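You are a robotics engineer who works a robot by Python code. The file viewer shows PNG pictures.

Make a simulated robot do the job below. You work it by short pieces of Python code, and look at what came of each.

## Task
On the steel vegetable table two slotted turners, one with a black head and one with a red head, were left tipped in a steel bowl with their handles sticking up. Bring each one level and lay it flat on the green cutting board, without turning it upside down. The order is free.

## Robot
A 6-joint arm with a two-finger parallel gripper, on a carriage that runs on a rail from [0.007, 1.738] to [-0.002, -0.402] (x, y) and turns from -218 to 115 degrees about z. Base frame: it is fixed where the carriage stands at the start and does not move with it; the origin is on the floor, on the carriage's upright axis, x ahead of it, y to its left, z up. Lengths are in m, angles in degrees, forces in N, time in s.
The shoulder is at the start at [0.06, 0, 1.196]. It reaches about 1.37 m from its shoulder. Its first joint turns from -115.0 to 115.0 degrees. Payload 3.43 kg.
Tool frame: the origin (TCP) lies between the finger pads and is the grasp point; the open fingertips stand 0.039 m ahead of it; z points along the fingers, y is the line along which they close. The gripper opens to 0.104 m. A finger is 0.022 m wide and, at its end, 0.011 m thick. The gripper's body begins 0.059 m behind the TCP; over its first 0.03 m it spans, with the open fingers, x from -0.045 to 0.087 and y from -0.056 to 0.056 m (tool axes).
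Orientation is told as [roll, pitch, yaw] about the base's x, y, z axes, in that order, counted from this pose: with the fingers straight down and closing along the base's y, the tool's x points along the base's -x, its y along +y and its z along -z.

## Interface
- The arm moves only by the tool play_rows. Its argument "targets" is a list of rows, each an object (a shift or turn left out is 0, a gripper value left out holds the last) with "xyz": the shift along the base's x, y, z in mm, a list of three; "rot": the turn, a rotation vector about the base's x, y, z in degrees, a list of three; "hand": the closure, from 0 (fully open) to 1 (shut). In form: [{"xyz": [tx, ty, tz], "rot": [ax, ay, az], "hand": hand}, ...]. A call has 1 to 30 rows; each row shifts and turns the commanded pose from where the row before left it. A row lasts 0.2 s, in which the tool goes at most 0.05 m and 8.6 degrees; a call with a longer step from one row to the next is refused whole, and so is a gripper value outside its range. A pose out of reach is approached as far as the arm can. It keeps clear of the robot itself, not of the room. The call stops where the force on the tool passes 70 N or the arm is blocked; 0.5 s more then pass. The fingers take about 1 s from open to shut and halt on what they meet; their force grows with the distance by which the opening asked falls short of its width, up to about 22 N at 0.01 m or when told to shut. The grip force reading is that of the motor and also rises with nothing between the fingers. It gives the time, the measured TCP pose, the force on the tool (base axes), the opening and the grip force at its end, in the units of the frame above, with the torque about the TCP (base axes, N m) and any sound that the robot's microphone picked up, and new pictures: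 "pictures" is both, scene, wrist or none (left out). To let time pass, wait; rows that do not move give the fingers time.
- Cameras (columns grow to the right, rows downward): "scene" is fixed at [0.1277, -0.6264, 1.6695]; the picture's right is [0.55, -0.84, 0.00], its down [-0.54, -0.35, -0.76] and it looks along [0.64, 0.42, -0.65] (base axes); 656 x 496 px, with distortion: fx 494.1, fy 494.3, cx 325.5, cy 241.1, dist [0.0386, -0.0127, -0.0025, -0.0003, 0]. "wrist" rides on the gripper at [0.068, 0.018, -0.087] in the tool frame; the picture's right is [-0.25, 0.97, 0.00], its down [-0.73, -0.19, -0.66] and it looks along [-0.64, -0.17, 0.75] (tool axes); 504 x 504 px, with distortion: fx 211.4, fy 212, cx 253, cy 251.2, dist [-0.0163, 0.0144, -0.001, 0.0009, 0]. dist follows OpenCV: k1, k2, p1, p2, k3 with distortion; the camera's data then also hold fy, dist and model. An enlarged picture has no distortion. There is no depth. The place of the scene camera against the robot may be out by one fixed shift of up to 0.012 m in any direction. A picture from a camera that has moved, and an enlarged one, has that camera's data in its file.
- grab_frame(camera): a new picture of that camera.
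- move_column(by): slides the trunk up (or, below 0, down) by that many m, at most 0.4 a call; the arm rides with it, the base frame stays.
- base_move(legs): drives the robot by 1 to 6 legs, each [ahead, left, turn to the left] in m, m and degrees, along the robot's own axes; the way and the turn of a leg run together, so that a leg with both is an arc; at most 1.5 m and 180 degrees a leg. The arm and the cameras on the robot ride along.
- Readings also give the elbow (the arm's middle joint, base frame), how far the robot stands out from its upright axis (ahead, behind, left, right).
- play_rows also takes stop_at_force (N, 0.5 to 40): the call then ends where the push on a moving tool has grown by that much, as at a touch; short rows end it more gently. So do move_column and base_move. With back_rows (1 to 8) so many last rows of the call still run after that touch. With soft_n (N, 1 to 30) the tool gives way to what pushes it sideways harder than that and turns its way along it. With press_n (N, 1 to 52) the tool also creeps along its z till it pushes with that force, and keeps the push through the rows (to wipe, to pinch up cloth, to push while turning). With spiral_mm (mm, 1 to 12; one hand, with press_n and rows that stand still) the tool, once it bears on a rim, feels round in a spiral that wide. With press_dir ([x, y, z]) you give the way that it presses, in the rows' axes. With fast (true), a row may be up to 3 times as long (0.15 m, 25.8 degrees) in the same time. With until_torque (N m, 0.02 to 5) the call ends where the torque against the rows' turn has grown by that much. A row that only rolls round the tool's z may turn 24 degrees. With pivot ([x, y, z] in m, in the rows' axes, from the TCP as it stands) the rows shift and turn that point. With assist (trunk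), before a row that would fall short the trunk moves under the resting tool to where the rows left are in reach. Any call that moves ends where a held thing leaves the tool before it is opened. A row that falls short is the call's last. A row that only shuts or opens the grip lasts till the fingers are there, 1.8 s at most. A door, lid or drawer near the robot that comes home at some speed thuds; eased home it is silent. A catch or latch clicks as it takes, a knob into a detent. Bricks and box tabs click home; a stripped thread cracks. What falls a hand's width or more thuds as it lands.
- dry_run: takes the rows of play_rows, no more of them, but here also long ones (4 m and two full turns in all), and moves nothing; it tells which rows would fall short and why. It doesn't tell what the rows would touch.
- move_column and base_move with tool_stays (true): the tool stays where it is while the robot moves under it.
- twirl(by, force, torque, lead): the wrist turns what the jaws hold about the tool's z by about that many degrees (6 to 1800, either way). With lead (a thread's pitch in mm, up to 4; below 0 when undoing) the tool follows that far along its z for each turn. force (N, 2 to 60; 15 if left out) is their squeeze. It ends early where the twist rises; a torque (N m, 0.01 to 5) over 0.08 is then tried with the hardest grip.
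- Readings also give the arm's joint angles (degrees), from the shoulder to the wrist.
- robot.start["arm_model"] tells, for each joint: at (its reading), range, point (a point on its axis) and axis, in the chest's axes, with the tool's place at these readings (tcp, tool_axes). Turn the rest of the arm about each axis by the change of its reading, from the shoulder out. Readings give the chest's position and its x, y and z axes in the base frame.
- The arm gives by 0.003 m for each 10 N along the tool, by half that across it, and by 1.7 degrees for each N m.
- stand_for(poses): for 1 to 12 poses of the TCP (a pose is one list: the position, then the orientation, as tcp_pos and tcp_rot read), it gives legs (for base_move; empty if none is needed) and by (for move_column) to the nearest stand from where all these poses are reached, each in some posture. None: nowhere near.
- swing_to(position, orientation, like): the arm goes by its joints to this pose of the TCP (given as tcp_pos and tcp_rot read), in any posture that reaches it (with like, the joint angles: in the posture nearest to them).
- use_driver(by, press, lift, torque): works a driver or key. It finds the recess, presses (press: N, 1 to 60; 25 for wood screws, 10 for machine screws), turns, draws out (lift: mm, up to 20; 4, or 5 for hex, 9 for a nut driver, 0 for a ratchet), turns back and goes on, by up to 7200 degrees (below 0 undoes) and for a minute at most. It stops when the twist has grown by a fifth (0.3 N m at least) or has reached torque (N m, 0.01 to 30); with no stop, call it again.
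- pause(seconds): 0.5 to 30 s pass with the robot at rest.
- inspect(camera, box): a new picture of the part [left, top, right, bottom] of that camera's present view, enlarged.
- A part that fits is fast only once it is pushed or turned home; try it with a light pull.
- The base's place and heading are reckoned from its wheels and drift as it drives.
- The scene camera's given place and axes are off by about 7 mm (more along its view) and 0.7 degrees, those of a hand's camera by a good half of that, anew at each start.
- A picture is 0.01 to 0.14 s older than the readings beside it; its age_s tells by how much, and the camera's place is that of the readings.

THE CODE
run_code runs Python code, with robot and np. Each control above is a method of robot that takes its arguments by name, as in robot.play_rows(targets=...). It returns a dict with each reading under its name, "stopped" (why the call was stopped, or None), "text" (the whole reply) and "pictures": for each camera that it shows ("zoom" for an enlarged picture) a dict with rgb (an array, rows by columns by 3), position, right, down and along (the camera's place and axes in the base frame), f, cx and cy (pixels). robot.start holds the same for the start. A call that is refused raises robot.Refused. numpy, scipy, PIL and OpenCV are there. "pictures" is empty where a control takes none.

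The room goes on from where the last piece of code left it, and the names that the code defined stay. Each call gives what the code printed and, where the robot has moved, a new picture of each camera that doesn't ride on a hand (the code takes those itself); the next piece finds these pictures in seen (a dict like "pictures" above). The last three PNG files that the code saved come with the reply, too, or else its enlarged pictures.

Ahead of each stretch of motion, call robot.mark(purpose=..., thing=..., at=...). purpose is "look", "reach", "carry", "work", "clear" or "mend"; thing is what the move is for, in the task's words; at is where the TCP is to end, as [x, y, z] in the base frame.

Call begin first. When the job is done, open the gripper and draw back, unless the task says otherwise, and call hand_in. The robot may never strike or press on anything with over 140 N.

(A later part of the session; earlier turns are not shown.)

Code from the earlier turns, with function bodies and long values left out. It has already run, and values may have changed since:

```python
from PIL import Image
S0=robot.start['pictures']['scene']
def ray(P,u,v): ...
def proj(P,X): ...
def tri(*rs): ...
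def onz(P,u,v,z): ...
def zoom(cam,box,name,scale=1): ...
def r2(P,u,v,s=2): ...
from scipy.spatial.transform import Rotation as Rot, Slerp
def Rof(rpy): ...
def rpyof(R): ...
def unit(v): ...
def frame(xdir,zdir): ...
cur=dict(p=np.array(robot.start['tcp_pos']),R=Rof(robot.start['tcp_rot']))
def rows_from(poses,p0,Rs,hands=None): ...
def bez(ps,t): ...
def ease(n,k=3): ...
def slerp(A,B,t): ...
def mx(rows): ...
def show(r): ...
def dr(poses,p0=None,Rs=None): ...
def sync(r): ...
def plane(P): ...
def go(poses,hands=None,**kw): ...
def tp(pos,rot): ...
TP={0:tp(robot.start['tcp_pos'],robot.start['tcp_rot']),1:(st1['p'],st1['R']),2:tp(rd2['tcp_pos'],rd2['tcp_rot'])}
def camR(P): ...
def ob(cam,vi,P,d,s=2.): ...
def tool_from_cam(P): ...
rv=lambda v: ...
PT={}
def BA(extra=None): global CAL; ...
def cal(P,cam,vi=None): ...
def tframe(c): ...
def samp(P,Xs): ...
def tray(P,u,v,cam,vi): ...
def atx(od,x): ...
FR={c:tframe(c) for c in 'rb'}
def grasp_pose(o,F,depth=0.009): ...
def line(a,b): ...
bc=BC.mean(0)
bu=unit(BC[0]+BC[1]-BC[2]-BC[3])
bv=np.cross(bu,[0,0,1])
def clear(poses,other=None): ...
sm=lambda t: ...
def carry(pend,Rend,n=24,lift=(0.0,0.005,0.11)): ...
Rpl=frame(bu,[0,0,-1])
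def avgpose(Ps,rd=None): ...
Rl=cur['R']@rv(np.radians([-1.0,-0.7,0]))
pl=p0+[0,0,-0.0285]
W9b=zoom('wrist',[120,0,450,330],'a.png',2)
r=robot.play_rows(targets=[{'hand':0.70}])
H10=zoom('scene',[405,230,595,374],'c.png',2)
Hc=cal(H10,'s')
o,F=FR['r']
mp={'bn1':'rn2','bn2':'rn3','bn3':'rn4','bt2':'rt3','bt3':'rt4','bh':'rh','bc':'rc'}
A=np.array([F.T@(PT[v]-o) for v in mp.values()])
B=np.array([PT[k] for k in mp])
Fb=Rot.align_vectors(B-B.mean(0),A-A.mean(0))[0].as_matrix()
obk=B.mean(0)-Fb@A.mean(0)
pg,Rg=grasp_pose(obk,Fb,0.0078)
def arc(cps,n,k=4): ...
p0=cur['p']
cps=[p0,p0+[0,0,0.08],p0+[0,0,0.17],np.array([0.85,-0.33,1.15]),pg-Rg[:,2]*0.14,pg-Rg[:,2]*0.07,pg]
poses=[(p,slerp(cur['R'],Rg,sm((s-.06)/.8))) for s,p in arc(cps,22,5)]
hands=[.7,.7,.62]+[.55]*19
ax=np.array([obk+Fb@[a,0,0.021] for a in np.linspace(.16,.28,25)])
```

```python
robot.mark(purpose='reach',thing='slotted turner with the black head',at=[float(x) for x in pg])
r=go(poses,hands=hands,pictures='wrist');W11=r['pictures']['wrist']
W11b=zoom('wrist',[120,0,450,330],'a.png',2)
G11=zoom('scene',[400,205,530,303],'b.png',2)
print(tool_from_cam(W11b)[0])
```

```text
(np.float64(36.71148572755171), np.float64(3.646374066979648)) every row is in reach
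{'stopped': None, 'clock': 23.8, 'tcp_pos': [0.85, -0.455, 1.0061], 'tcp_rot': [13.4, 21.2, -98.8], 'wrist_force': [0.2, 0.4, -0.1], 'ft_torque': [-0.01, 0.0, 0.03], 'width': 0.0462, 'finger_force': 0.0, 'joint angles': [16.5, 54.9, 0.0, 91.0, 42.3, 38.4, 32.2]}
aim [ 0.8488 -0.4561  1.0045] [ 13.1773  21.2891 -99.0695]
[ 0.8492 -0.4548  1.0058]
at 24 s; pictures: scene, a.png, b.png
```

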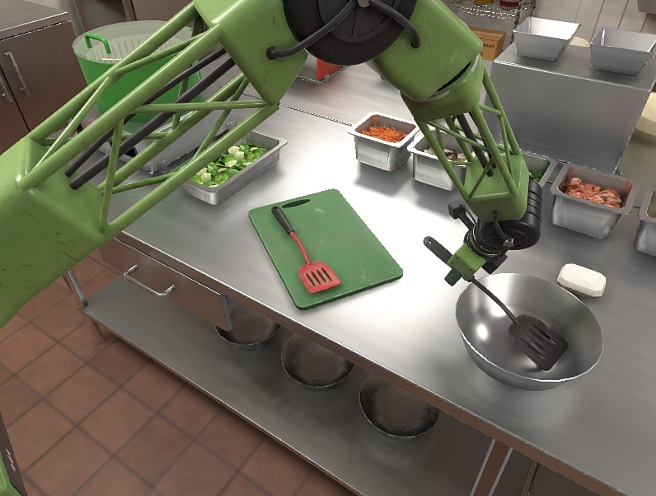

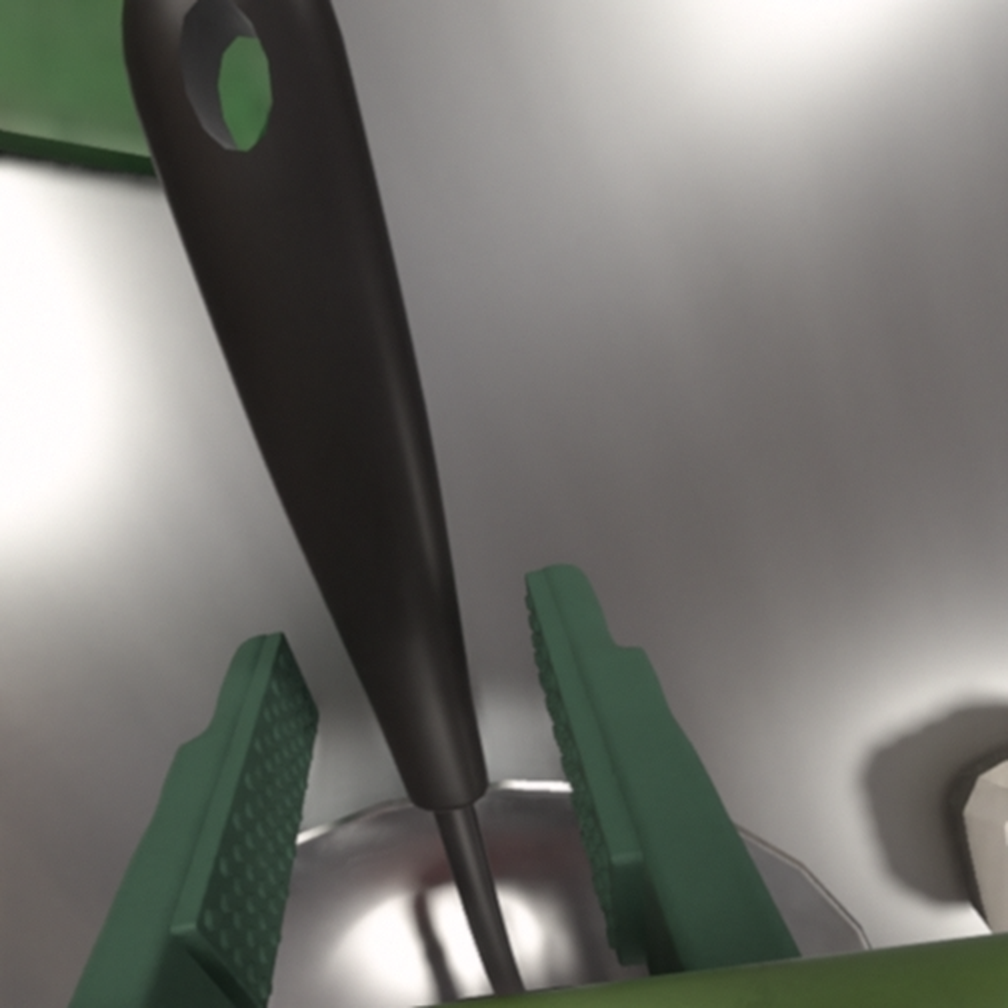

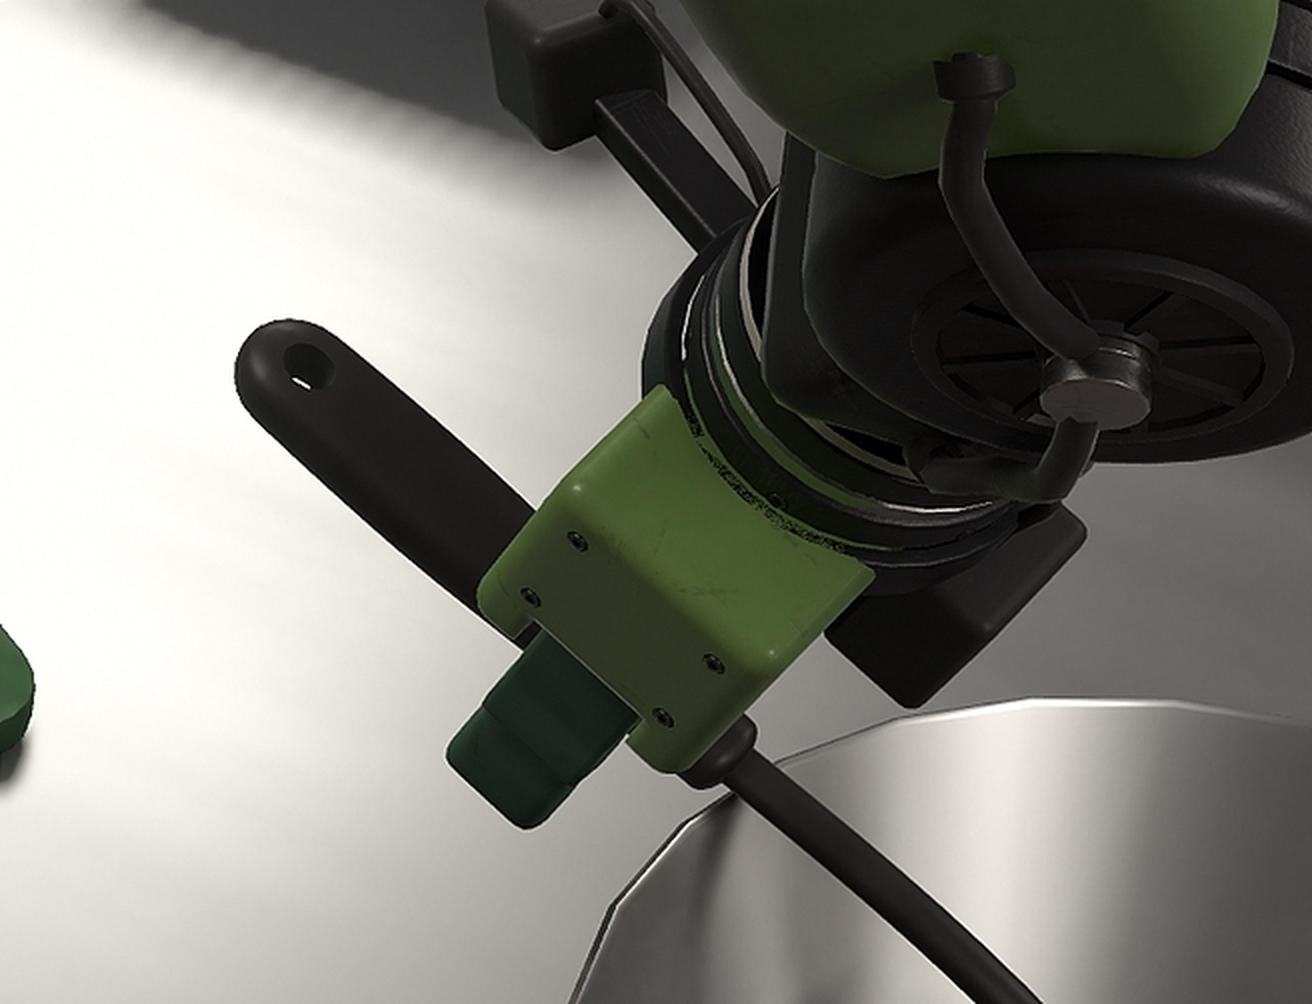

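```python
robot.mark(purpose='reach',thing='slotted turner with the black head',at=[float(x) for x in pg])
r=robot.play_rows(targets=[{'hand':1.0}]);show(r)
W12b=zoom('wrist',[120,0,450,330],'a.png',2)
G12=zoom('scene',[380,215,620,405],'b.png',2)
plb=bc+bu*0.069+bv*0.06+[0,0,0.027]
cposes=carry(plb+[0,0,0.025],Rpl,n=23,lift=(-0.008,0.006,0.11))
clear(cposes);print(dr(cposes),mx(rows_from(cposes,cur['p'],cur['R'])))
```

```text
{'stopped': None, 'clock': 24.5, 'tcp_pos': [0.8502, -0.4548, 1.0058], 'tcp_rot': [13.4, 21.2, -98.8], 'wrist_force': [-0.6, 0.3, 0.5], 'mean force': [-0.01, 0.06, 0.22], 'ft_torque': [-0.02, 0.04, -0.03], 'width': 0.0215, 'finger_force': 22.4, 'joint angles': [16.5, 54.9, 0.0, 91.0, 42.4, 38.4, 32.2]}
[ 0.8485 -0.4558  1.009 ] [ 13.1  21.2 -99.1] bowl 0.006 other 9.000 low 0.902
[ 0.848  -0.4549  1.0178] [ 12.9  20.7 -99.1] bowl 0.011 other 9.000 low 0.913
[ 0.8475 -0.4527  1.0309] [ 12.2  19.  -99.1] bowl 0.019 other 9.000 low 0.932
[ 0.8475 -0.4474  1.0479] [ 10.7  15.7 -99.1] bowl 0.032 other 9.000 low 0.963
[ 0.8492 -0.4365  1.067 ] [  8.2  10.5 -99.1] bowl 0.056 other 9.000 low 1.003
[ 0.8538 -0.4173  1.0848] [  4.9   4.4 -99.2] bowl 0.094 other 9.000 low 1.047
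[ 0.8615 -0.3901  1.0975] [  1.6   0.2 -99.9] bowl 0.104 other 9.000 low 1.071
[ 0.8705 -0.361   1.1038] [   0.    -0.  -101.4] bowl 0.105 other 9.000 low 1.079
[ 0.88   -0.3315  1.1058] [   0.    -0.  -103.4] bowl 0.108 other 9.000 low 1.081
[ 0.8899 -0.3021  1.1044] [   0.    -0.  -105.8] bowl 0.111 other 9.000 low 1.079
[ 0.8998 -0.2729  1.1005] [   0.    -0.  -108.5] bowl 0.111 other 9.000 low 1.075
[ 0.9097 -0.2441  1.0941] [   0.    -0.  -111.4] bowl 0.104 other 9.000 low 1.069
[ 0.9194 -0.2159  1.0854] [   0.    -0.  -114.2] bowl 0.102 other 9.000 low 1.060
[ 0.9289 -0.1884  1.0743] [   0.    -0.  -116.8] bowl 0.106 other 9.000 low 1.049
[ 0.938  -0.1621  1.0605] [   0.    -0.  -119.2] bowl 0.117 other 9.000 low 1.036
[ 0.9465 -0.1373  1.0438] [   0.     0.  -121.1] bowl 0.132 other 9.000 low 1.019
[ 0.954  -0.1149  1.0237] [   0.    -0.  -122.5] bowl 0.149 other 9.000 low 0.999
[ 0.9593 -0.0985  1.0034] [   0.    -0.  -123.1] bowl 0.163 other 9.000 low 0.978
[ 0.9627 -0.0875  0.9844] [   0.    -0.  -123.2] bowl 0.174 other 9.000 low 0.959
[ 0.9644 -0.0809  0.968 ] [   0.    -0.  -123.2] bowl 0.182 other 9.000 low 0.943
[ 0.9652 -0.0774  0.9552] [   0.    -0.  -123.2] bowl 0.188 other 9.000 low 0.930
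[ 0.9654 -0.0758  0.9464] [   0.    -0.  -123.2] bowl 0.191 other 9.000 low 0.921
[ 0.9654 -0.0752  0.942 ] [   0.    -0.  -123.2] bowl 0.193 other 9.000 low 0.917
every row is in reach (np.float64(31.092197039430385), np.float64(6.8978477017728625))
at 25 s; pictures: scene, a.png, b.png
```

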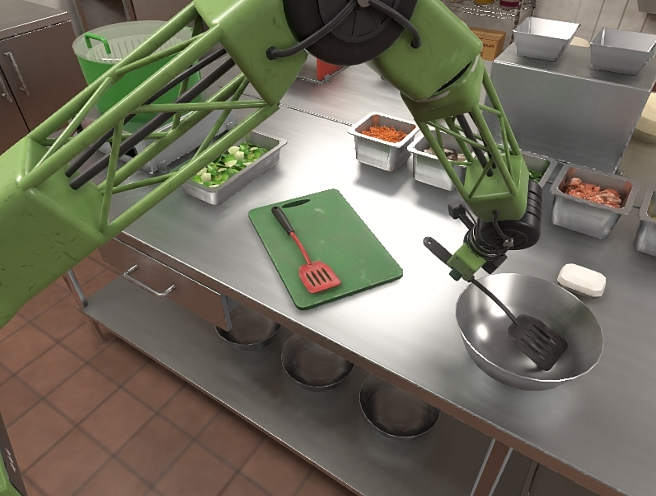

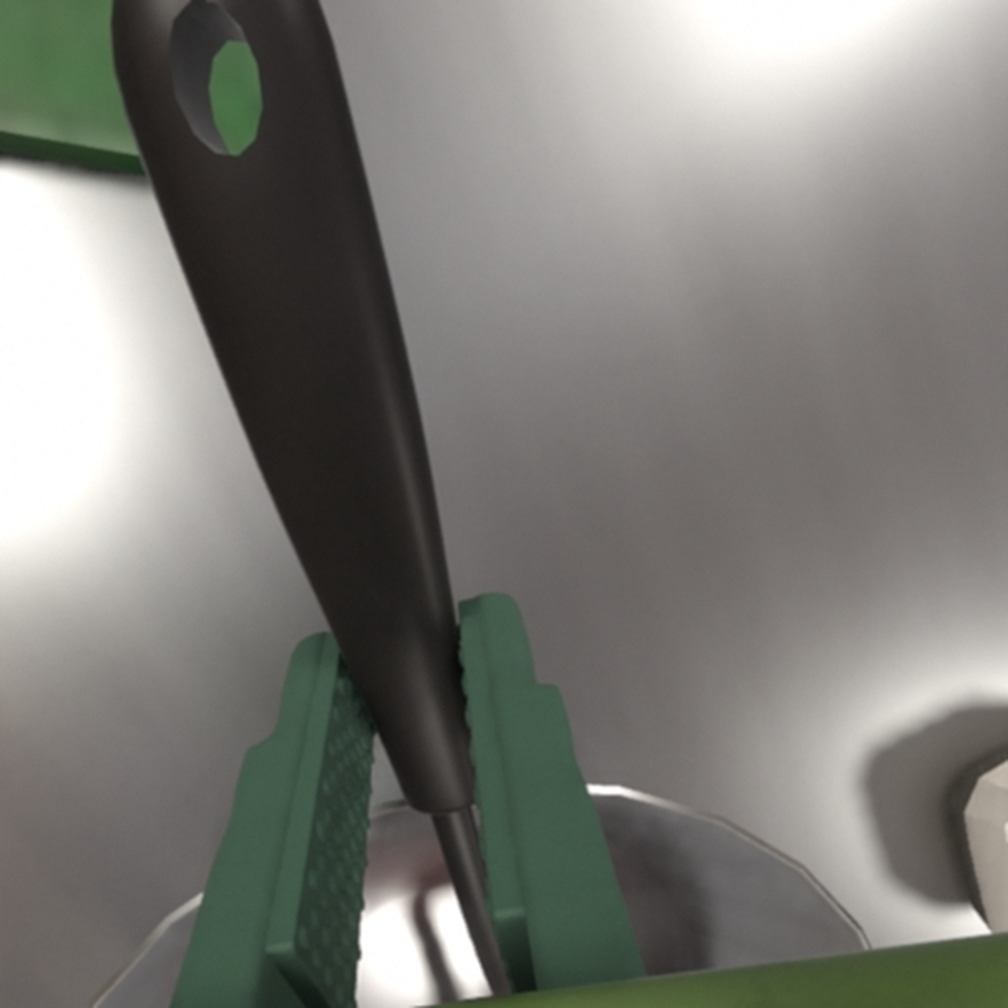

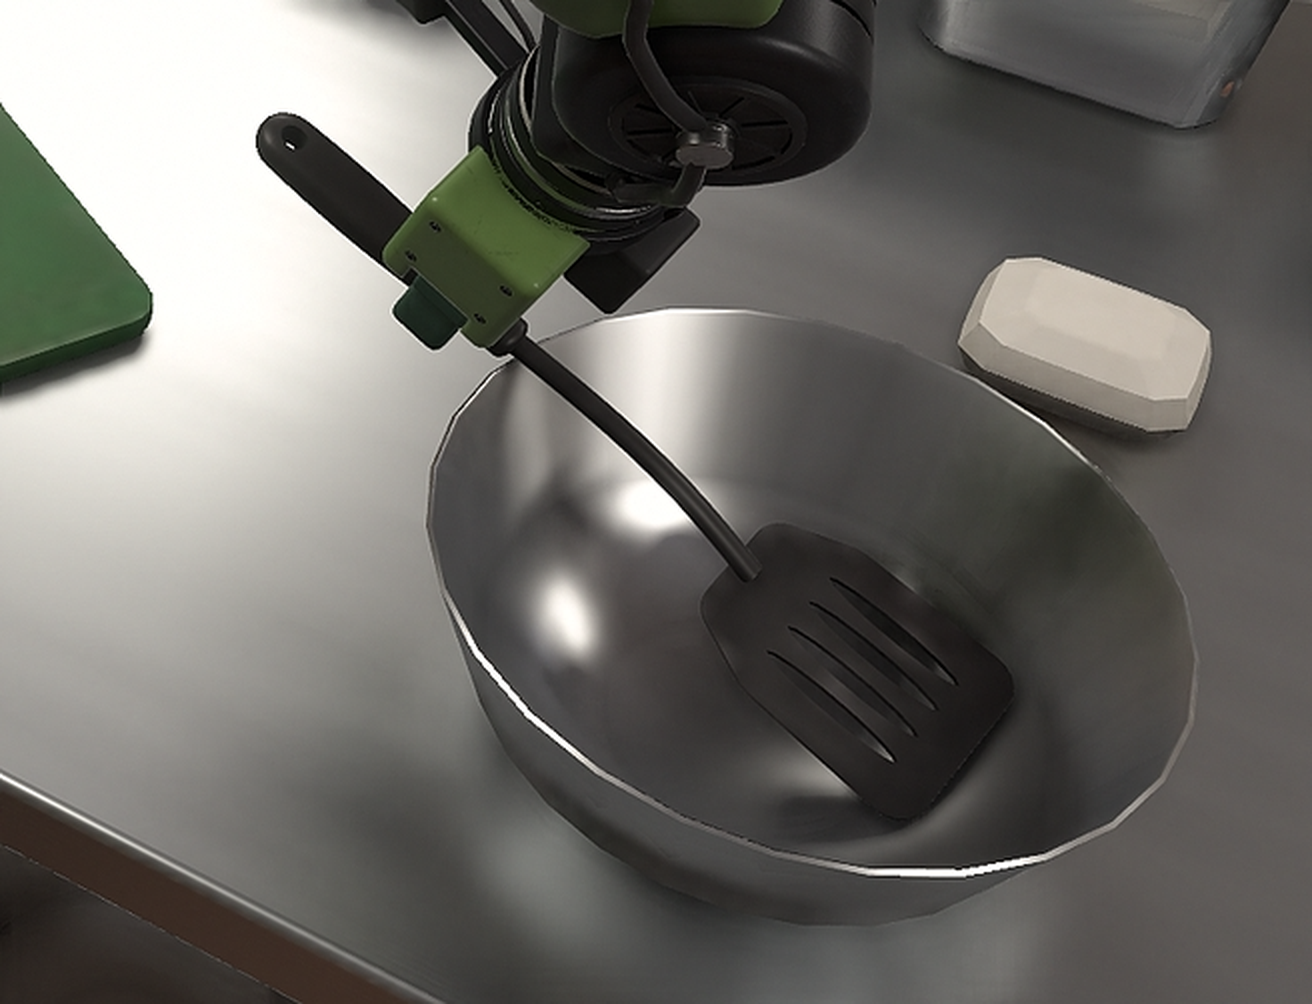

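```python
robot.mark(purpose='carry',thing='slotted turner with the black head',at=[float(x) for x in plb])
r=go(cposes,pictures='wrist');W13=r['pictures']['wrist']
W13b=zoom('wrist',[120,0,450,330],'a.png',2)
G13=zoom('scene',[240,175,420,311],'b.png',2)
TP[13]=avgpose([W13,W13b]);CAL['T'][13]=TP[13];print(TP[13][0],rpyof(TP[13][1]))
```

```text
(np.float64(31.092197039430385), np.float64(6.8978477017728625)) every row is in reach
{'stopped': None, 'clock': 29.6, 'tcp_pos': [0.9664, -0.0744, 0.9422], 'tcp_rot': [0.0, 0.3, -122.9], 'wrist_force': [0.5, -0.7, -0.4], 'ft_torque': [0.07, -0.01, 0.01], 'width': 0.0215, 'finger_force': 21.9, 'joint angles': [-14.5, 58.9, 0.0, 87.0, 0.4, 33.9, 119.0]}
aim [ 0.9654 -0.0752  0.942 ] [   0.       -0.     -123.2213]
[ 0.9661 -0.0745  0.9431] [  -0.1334    0.1962 -122.9385]
at 30 s; pictures: scene, a.png, b.png
```

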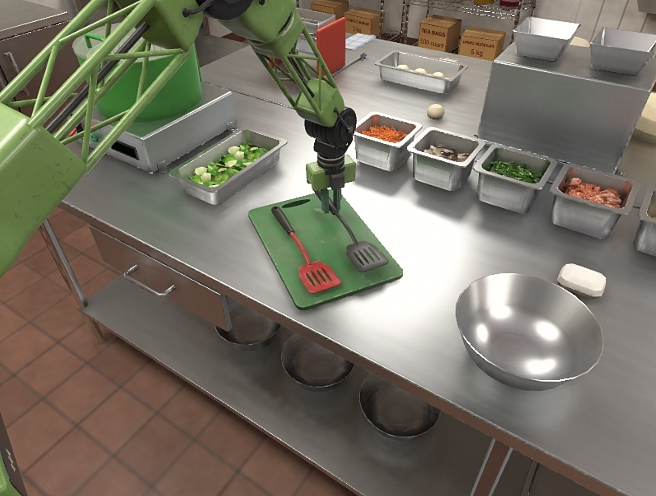

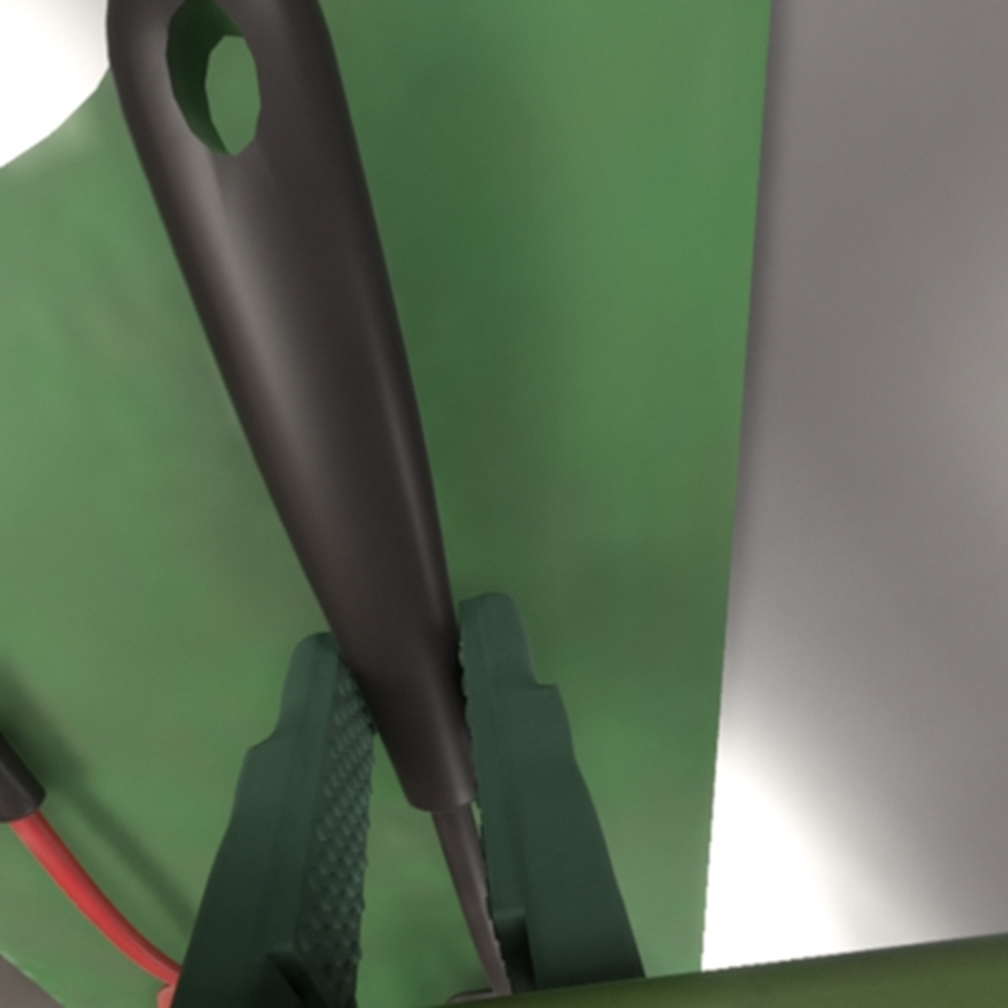

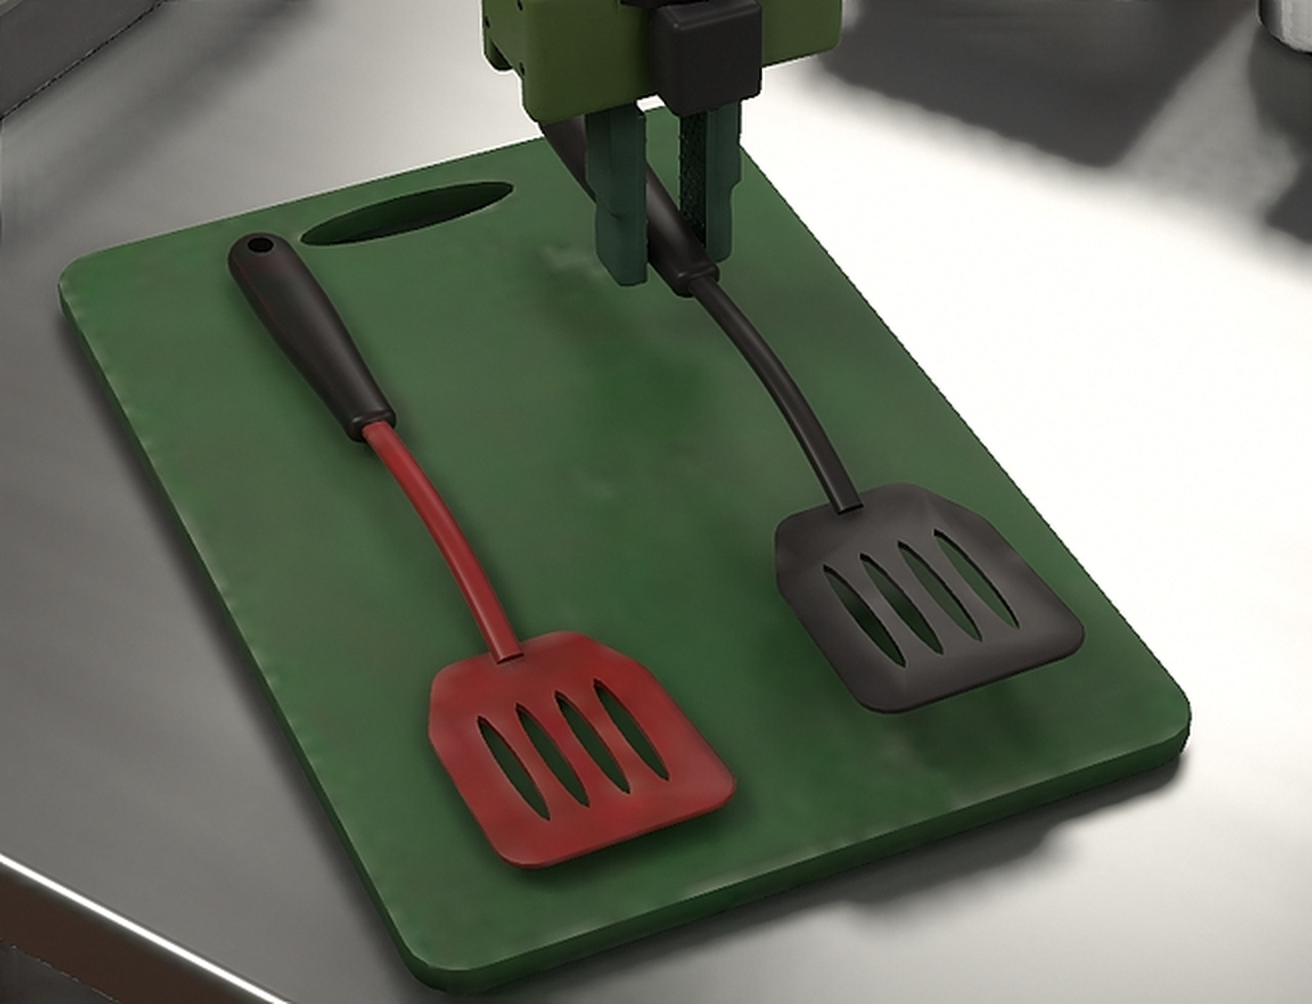

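```python
Rl=cur['R']@rv(np.radians([-0.5,-0.8,0]))
p0=cur['p'].copy();pl=p0+[0,0,-0.0247]
poses=[(p0+(pl-p0)*t,slerp(cur['R'],Rl,min(1,t*1.5))) for t in(.2,.4,.6,.78,.92,1)]
robot.mark(purpose='carry',thing='slotted turner with the black head',at=[float(x) for x in pl])
r=go(poses,stop_at_force=3,pictures='wrist')
W14b=zoom('wrist',[120,0,450,330],'a.png',2)
G14=zoom('scene',[240,175,420,311],'b.png',2)
print(tool_from_cam(W14b)[0])
```

```text
(np.float64(4.9400000000000555), np.float64(0.28301943396169815)) every row is in reach
{'stopped': None, 'clock': 31.5, 'tcp_pos': [0.9684, -0.0742, 0.9177], 'tcp_rot': [0.6, -0.9, -122.9], 'wrist_force': [1.3, 0.6, -1.4], 'ft_torque': [-0.04, 0.01, -0.04], 'width': 0.0215, 'finger_force': 21.7, 'joint angles': [-14.8, 60.6, 0.0, 86.7, -2.0, 32.6, 121.3]}
aim [ 0.9654 -0.0752  0.9173] [   0.5      -0.8    -123.2248]
[ 0.967  -0.0734  0.9191]
at 31 s; pictures: scene, a.png, b.png
```

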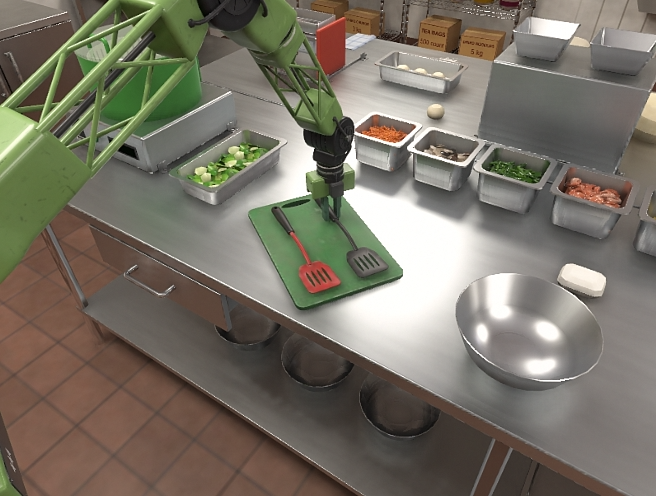

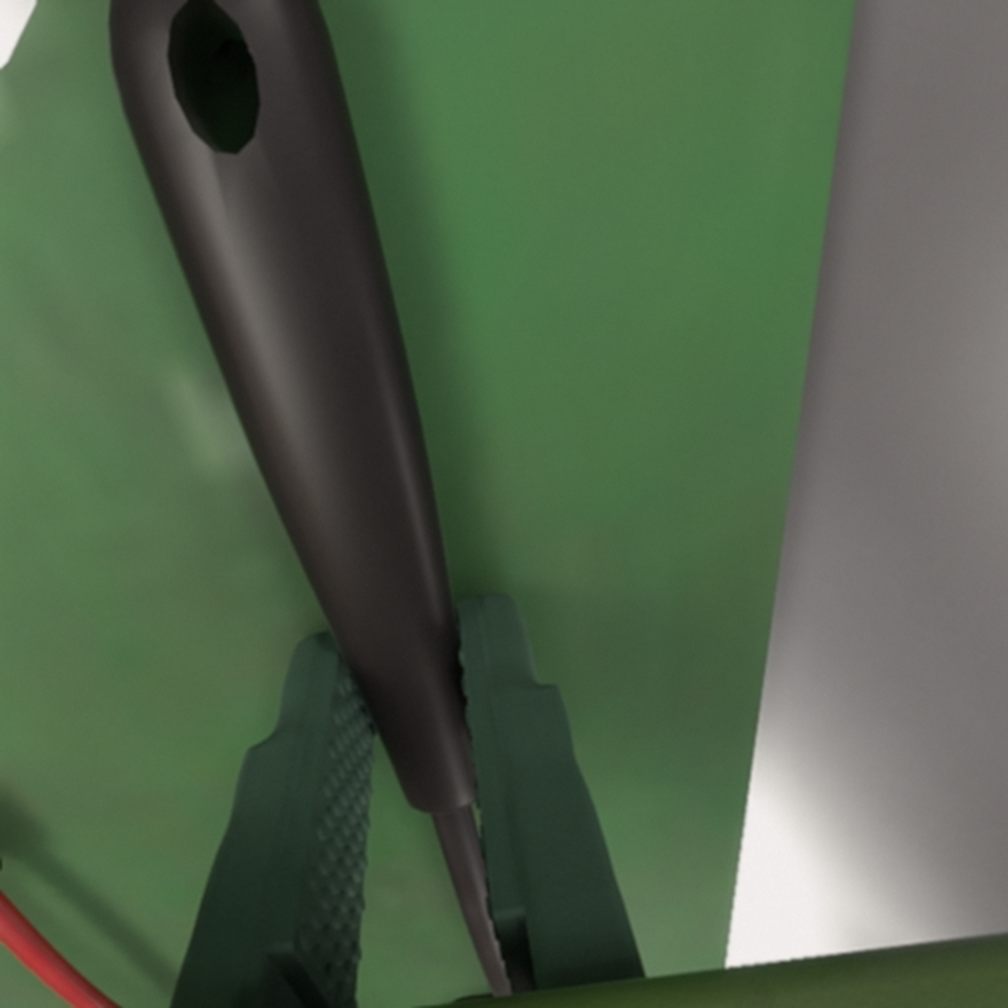

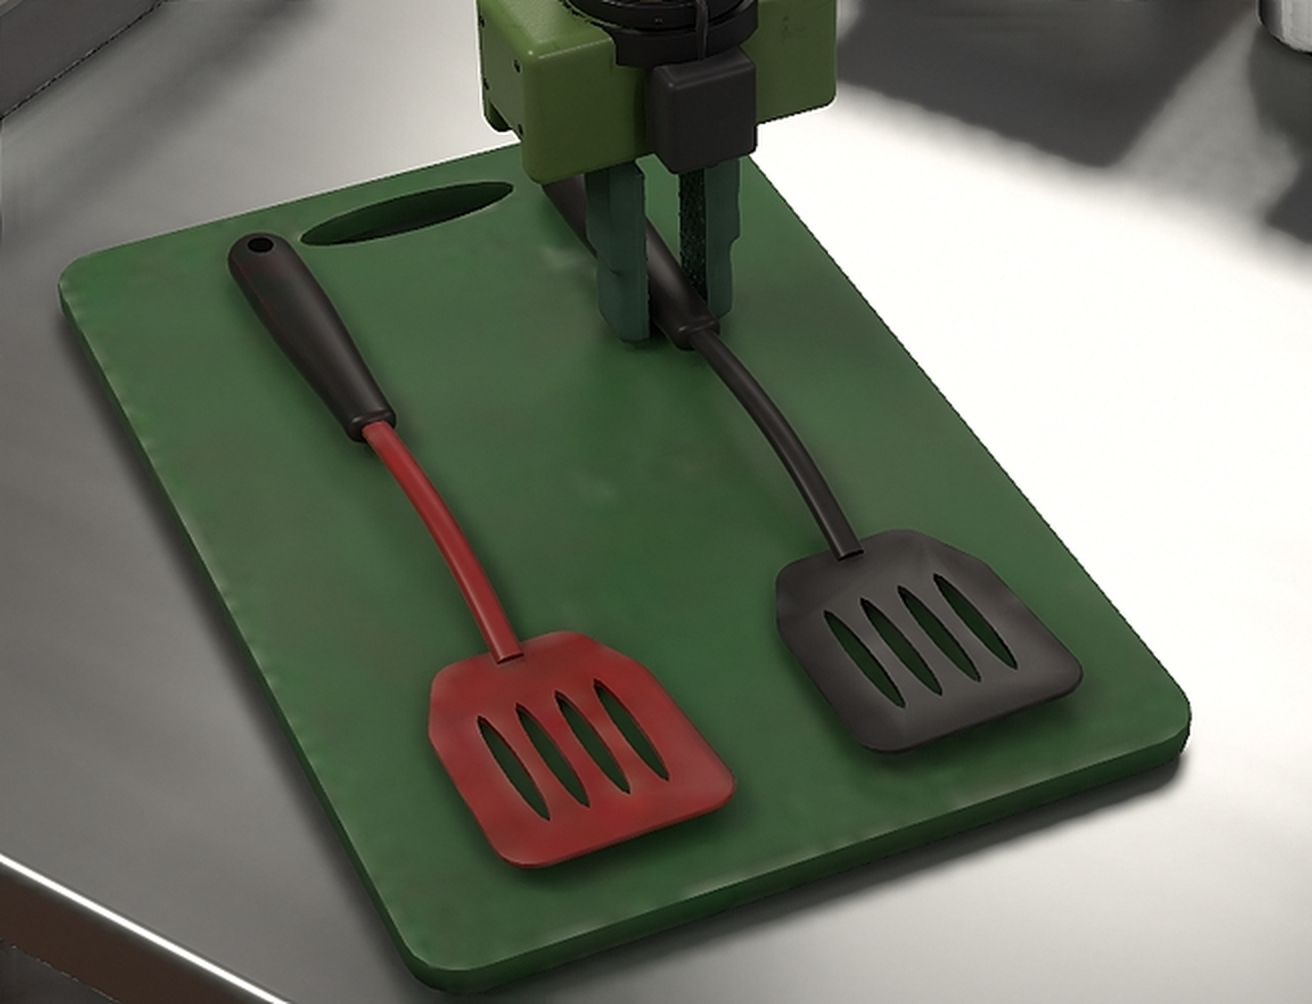

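```python
p0=cur['p'].copy();pe=p0+[-0.05,0.01,0.18]
robot.mark(purpose='clear',thing='slotted turner with the black head',at=[float(x) for x in pe])
poses=[(p0,cur['R'])]+[(p,cur['R']) for s,p in arc([p0,p0+[0,0,.07],p0+[0,0,.13],pe],8,3)]
r=go(poses,hands=[.70,.70,.6,.4,.2,0,0,0,0],pictures='wrist');W15=r['pictures']['wrist']
Image.fromarray(W15['rgb']).resize((1008,1008),Image.LANCZOS).save('a.png')
G15=zoom('scene',[240,175,420,311],'b.png',2)
S1=robot.grab_frame(camera='scene')['pictures']['scene']
Image.fromarray(np.hstack([S0['rgb'],S1['rgb']])).save('c.png')
```

```text
(np.float64(38.596248890850305), np.float64(0.0)) every row is in reach
{'stopped': None, 'clock': 34.5, 'tcp_pos': [0.9159, -0.0635, 1.0969], 'tcp_rot': [0.8, -0.7, -122.9], 'wrist_force': [-0.8, -0.2, -0.4], 'ft_torque': [-0.03, -0.03, 0.0], 'width': 0.104, 'finger_force': 0.1, 'joint angles': [-15.3, 46.4, 0.0, 94.2, -1.6, 39.2, 121.4]}
aim [ 0.9154 -0.0652  1.0973] [   0.5      -0.8    -123.2248]
at 35 s; pictures: scene, a.png, b.png, c.png
```

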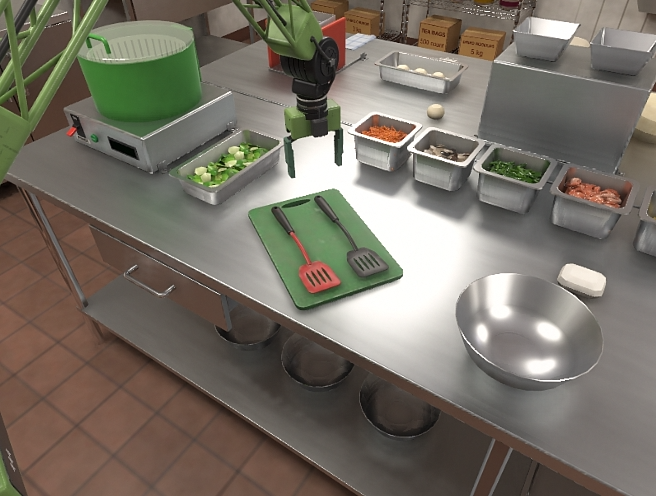

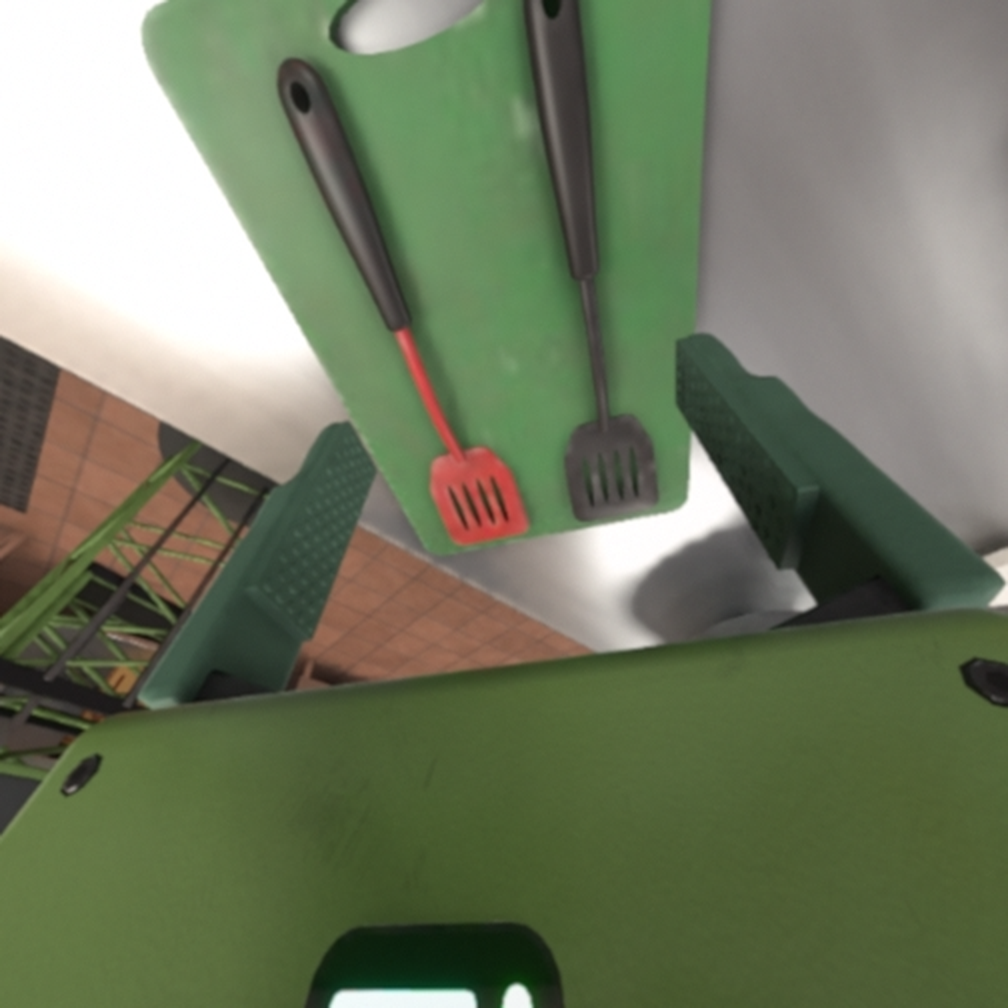

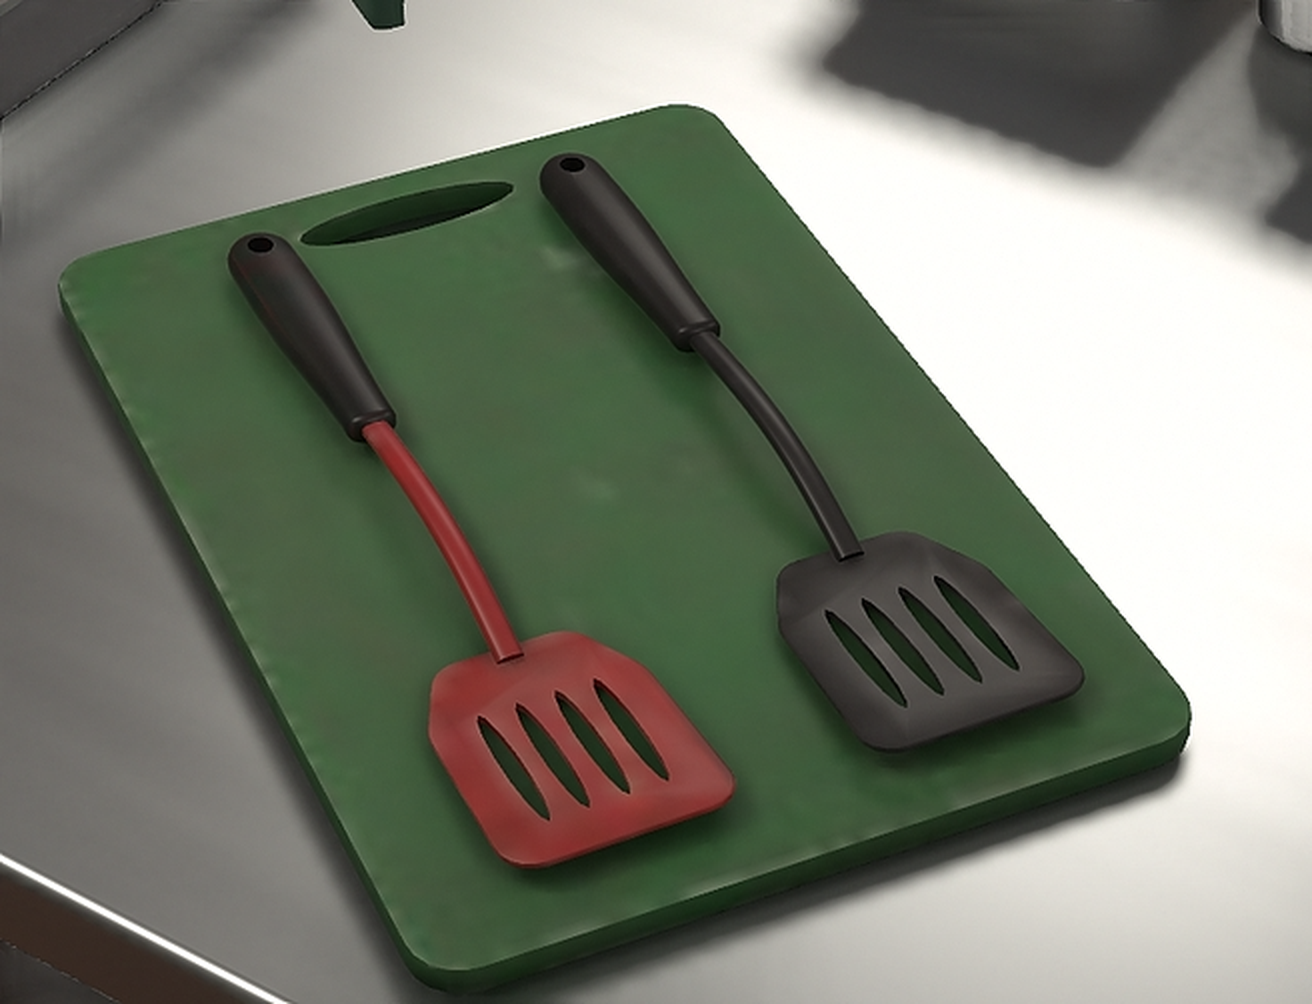

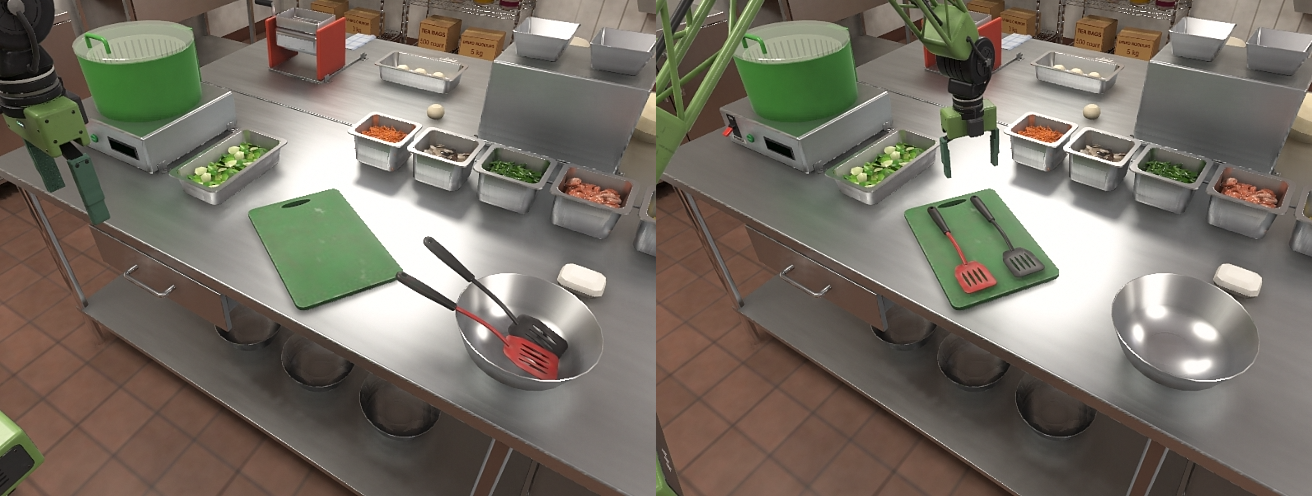

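Request:
hand_in()

```text
Handed in.
```

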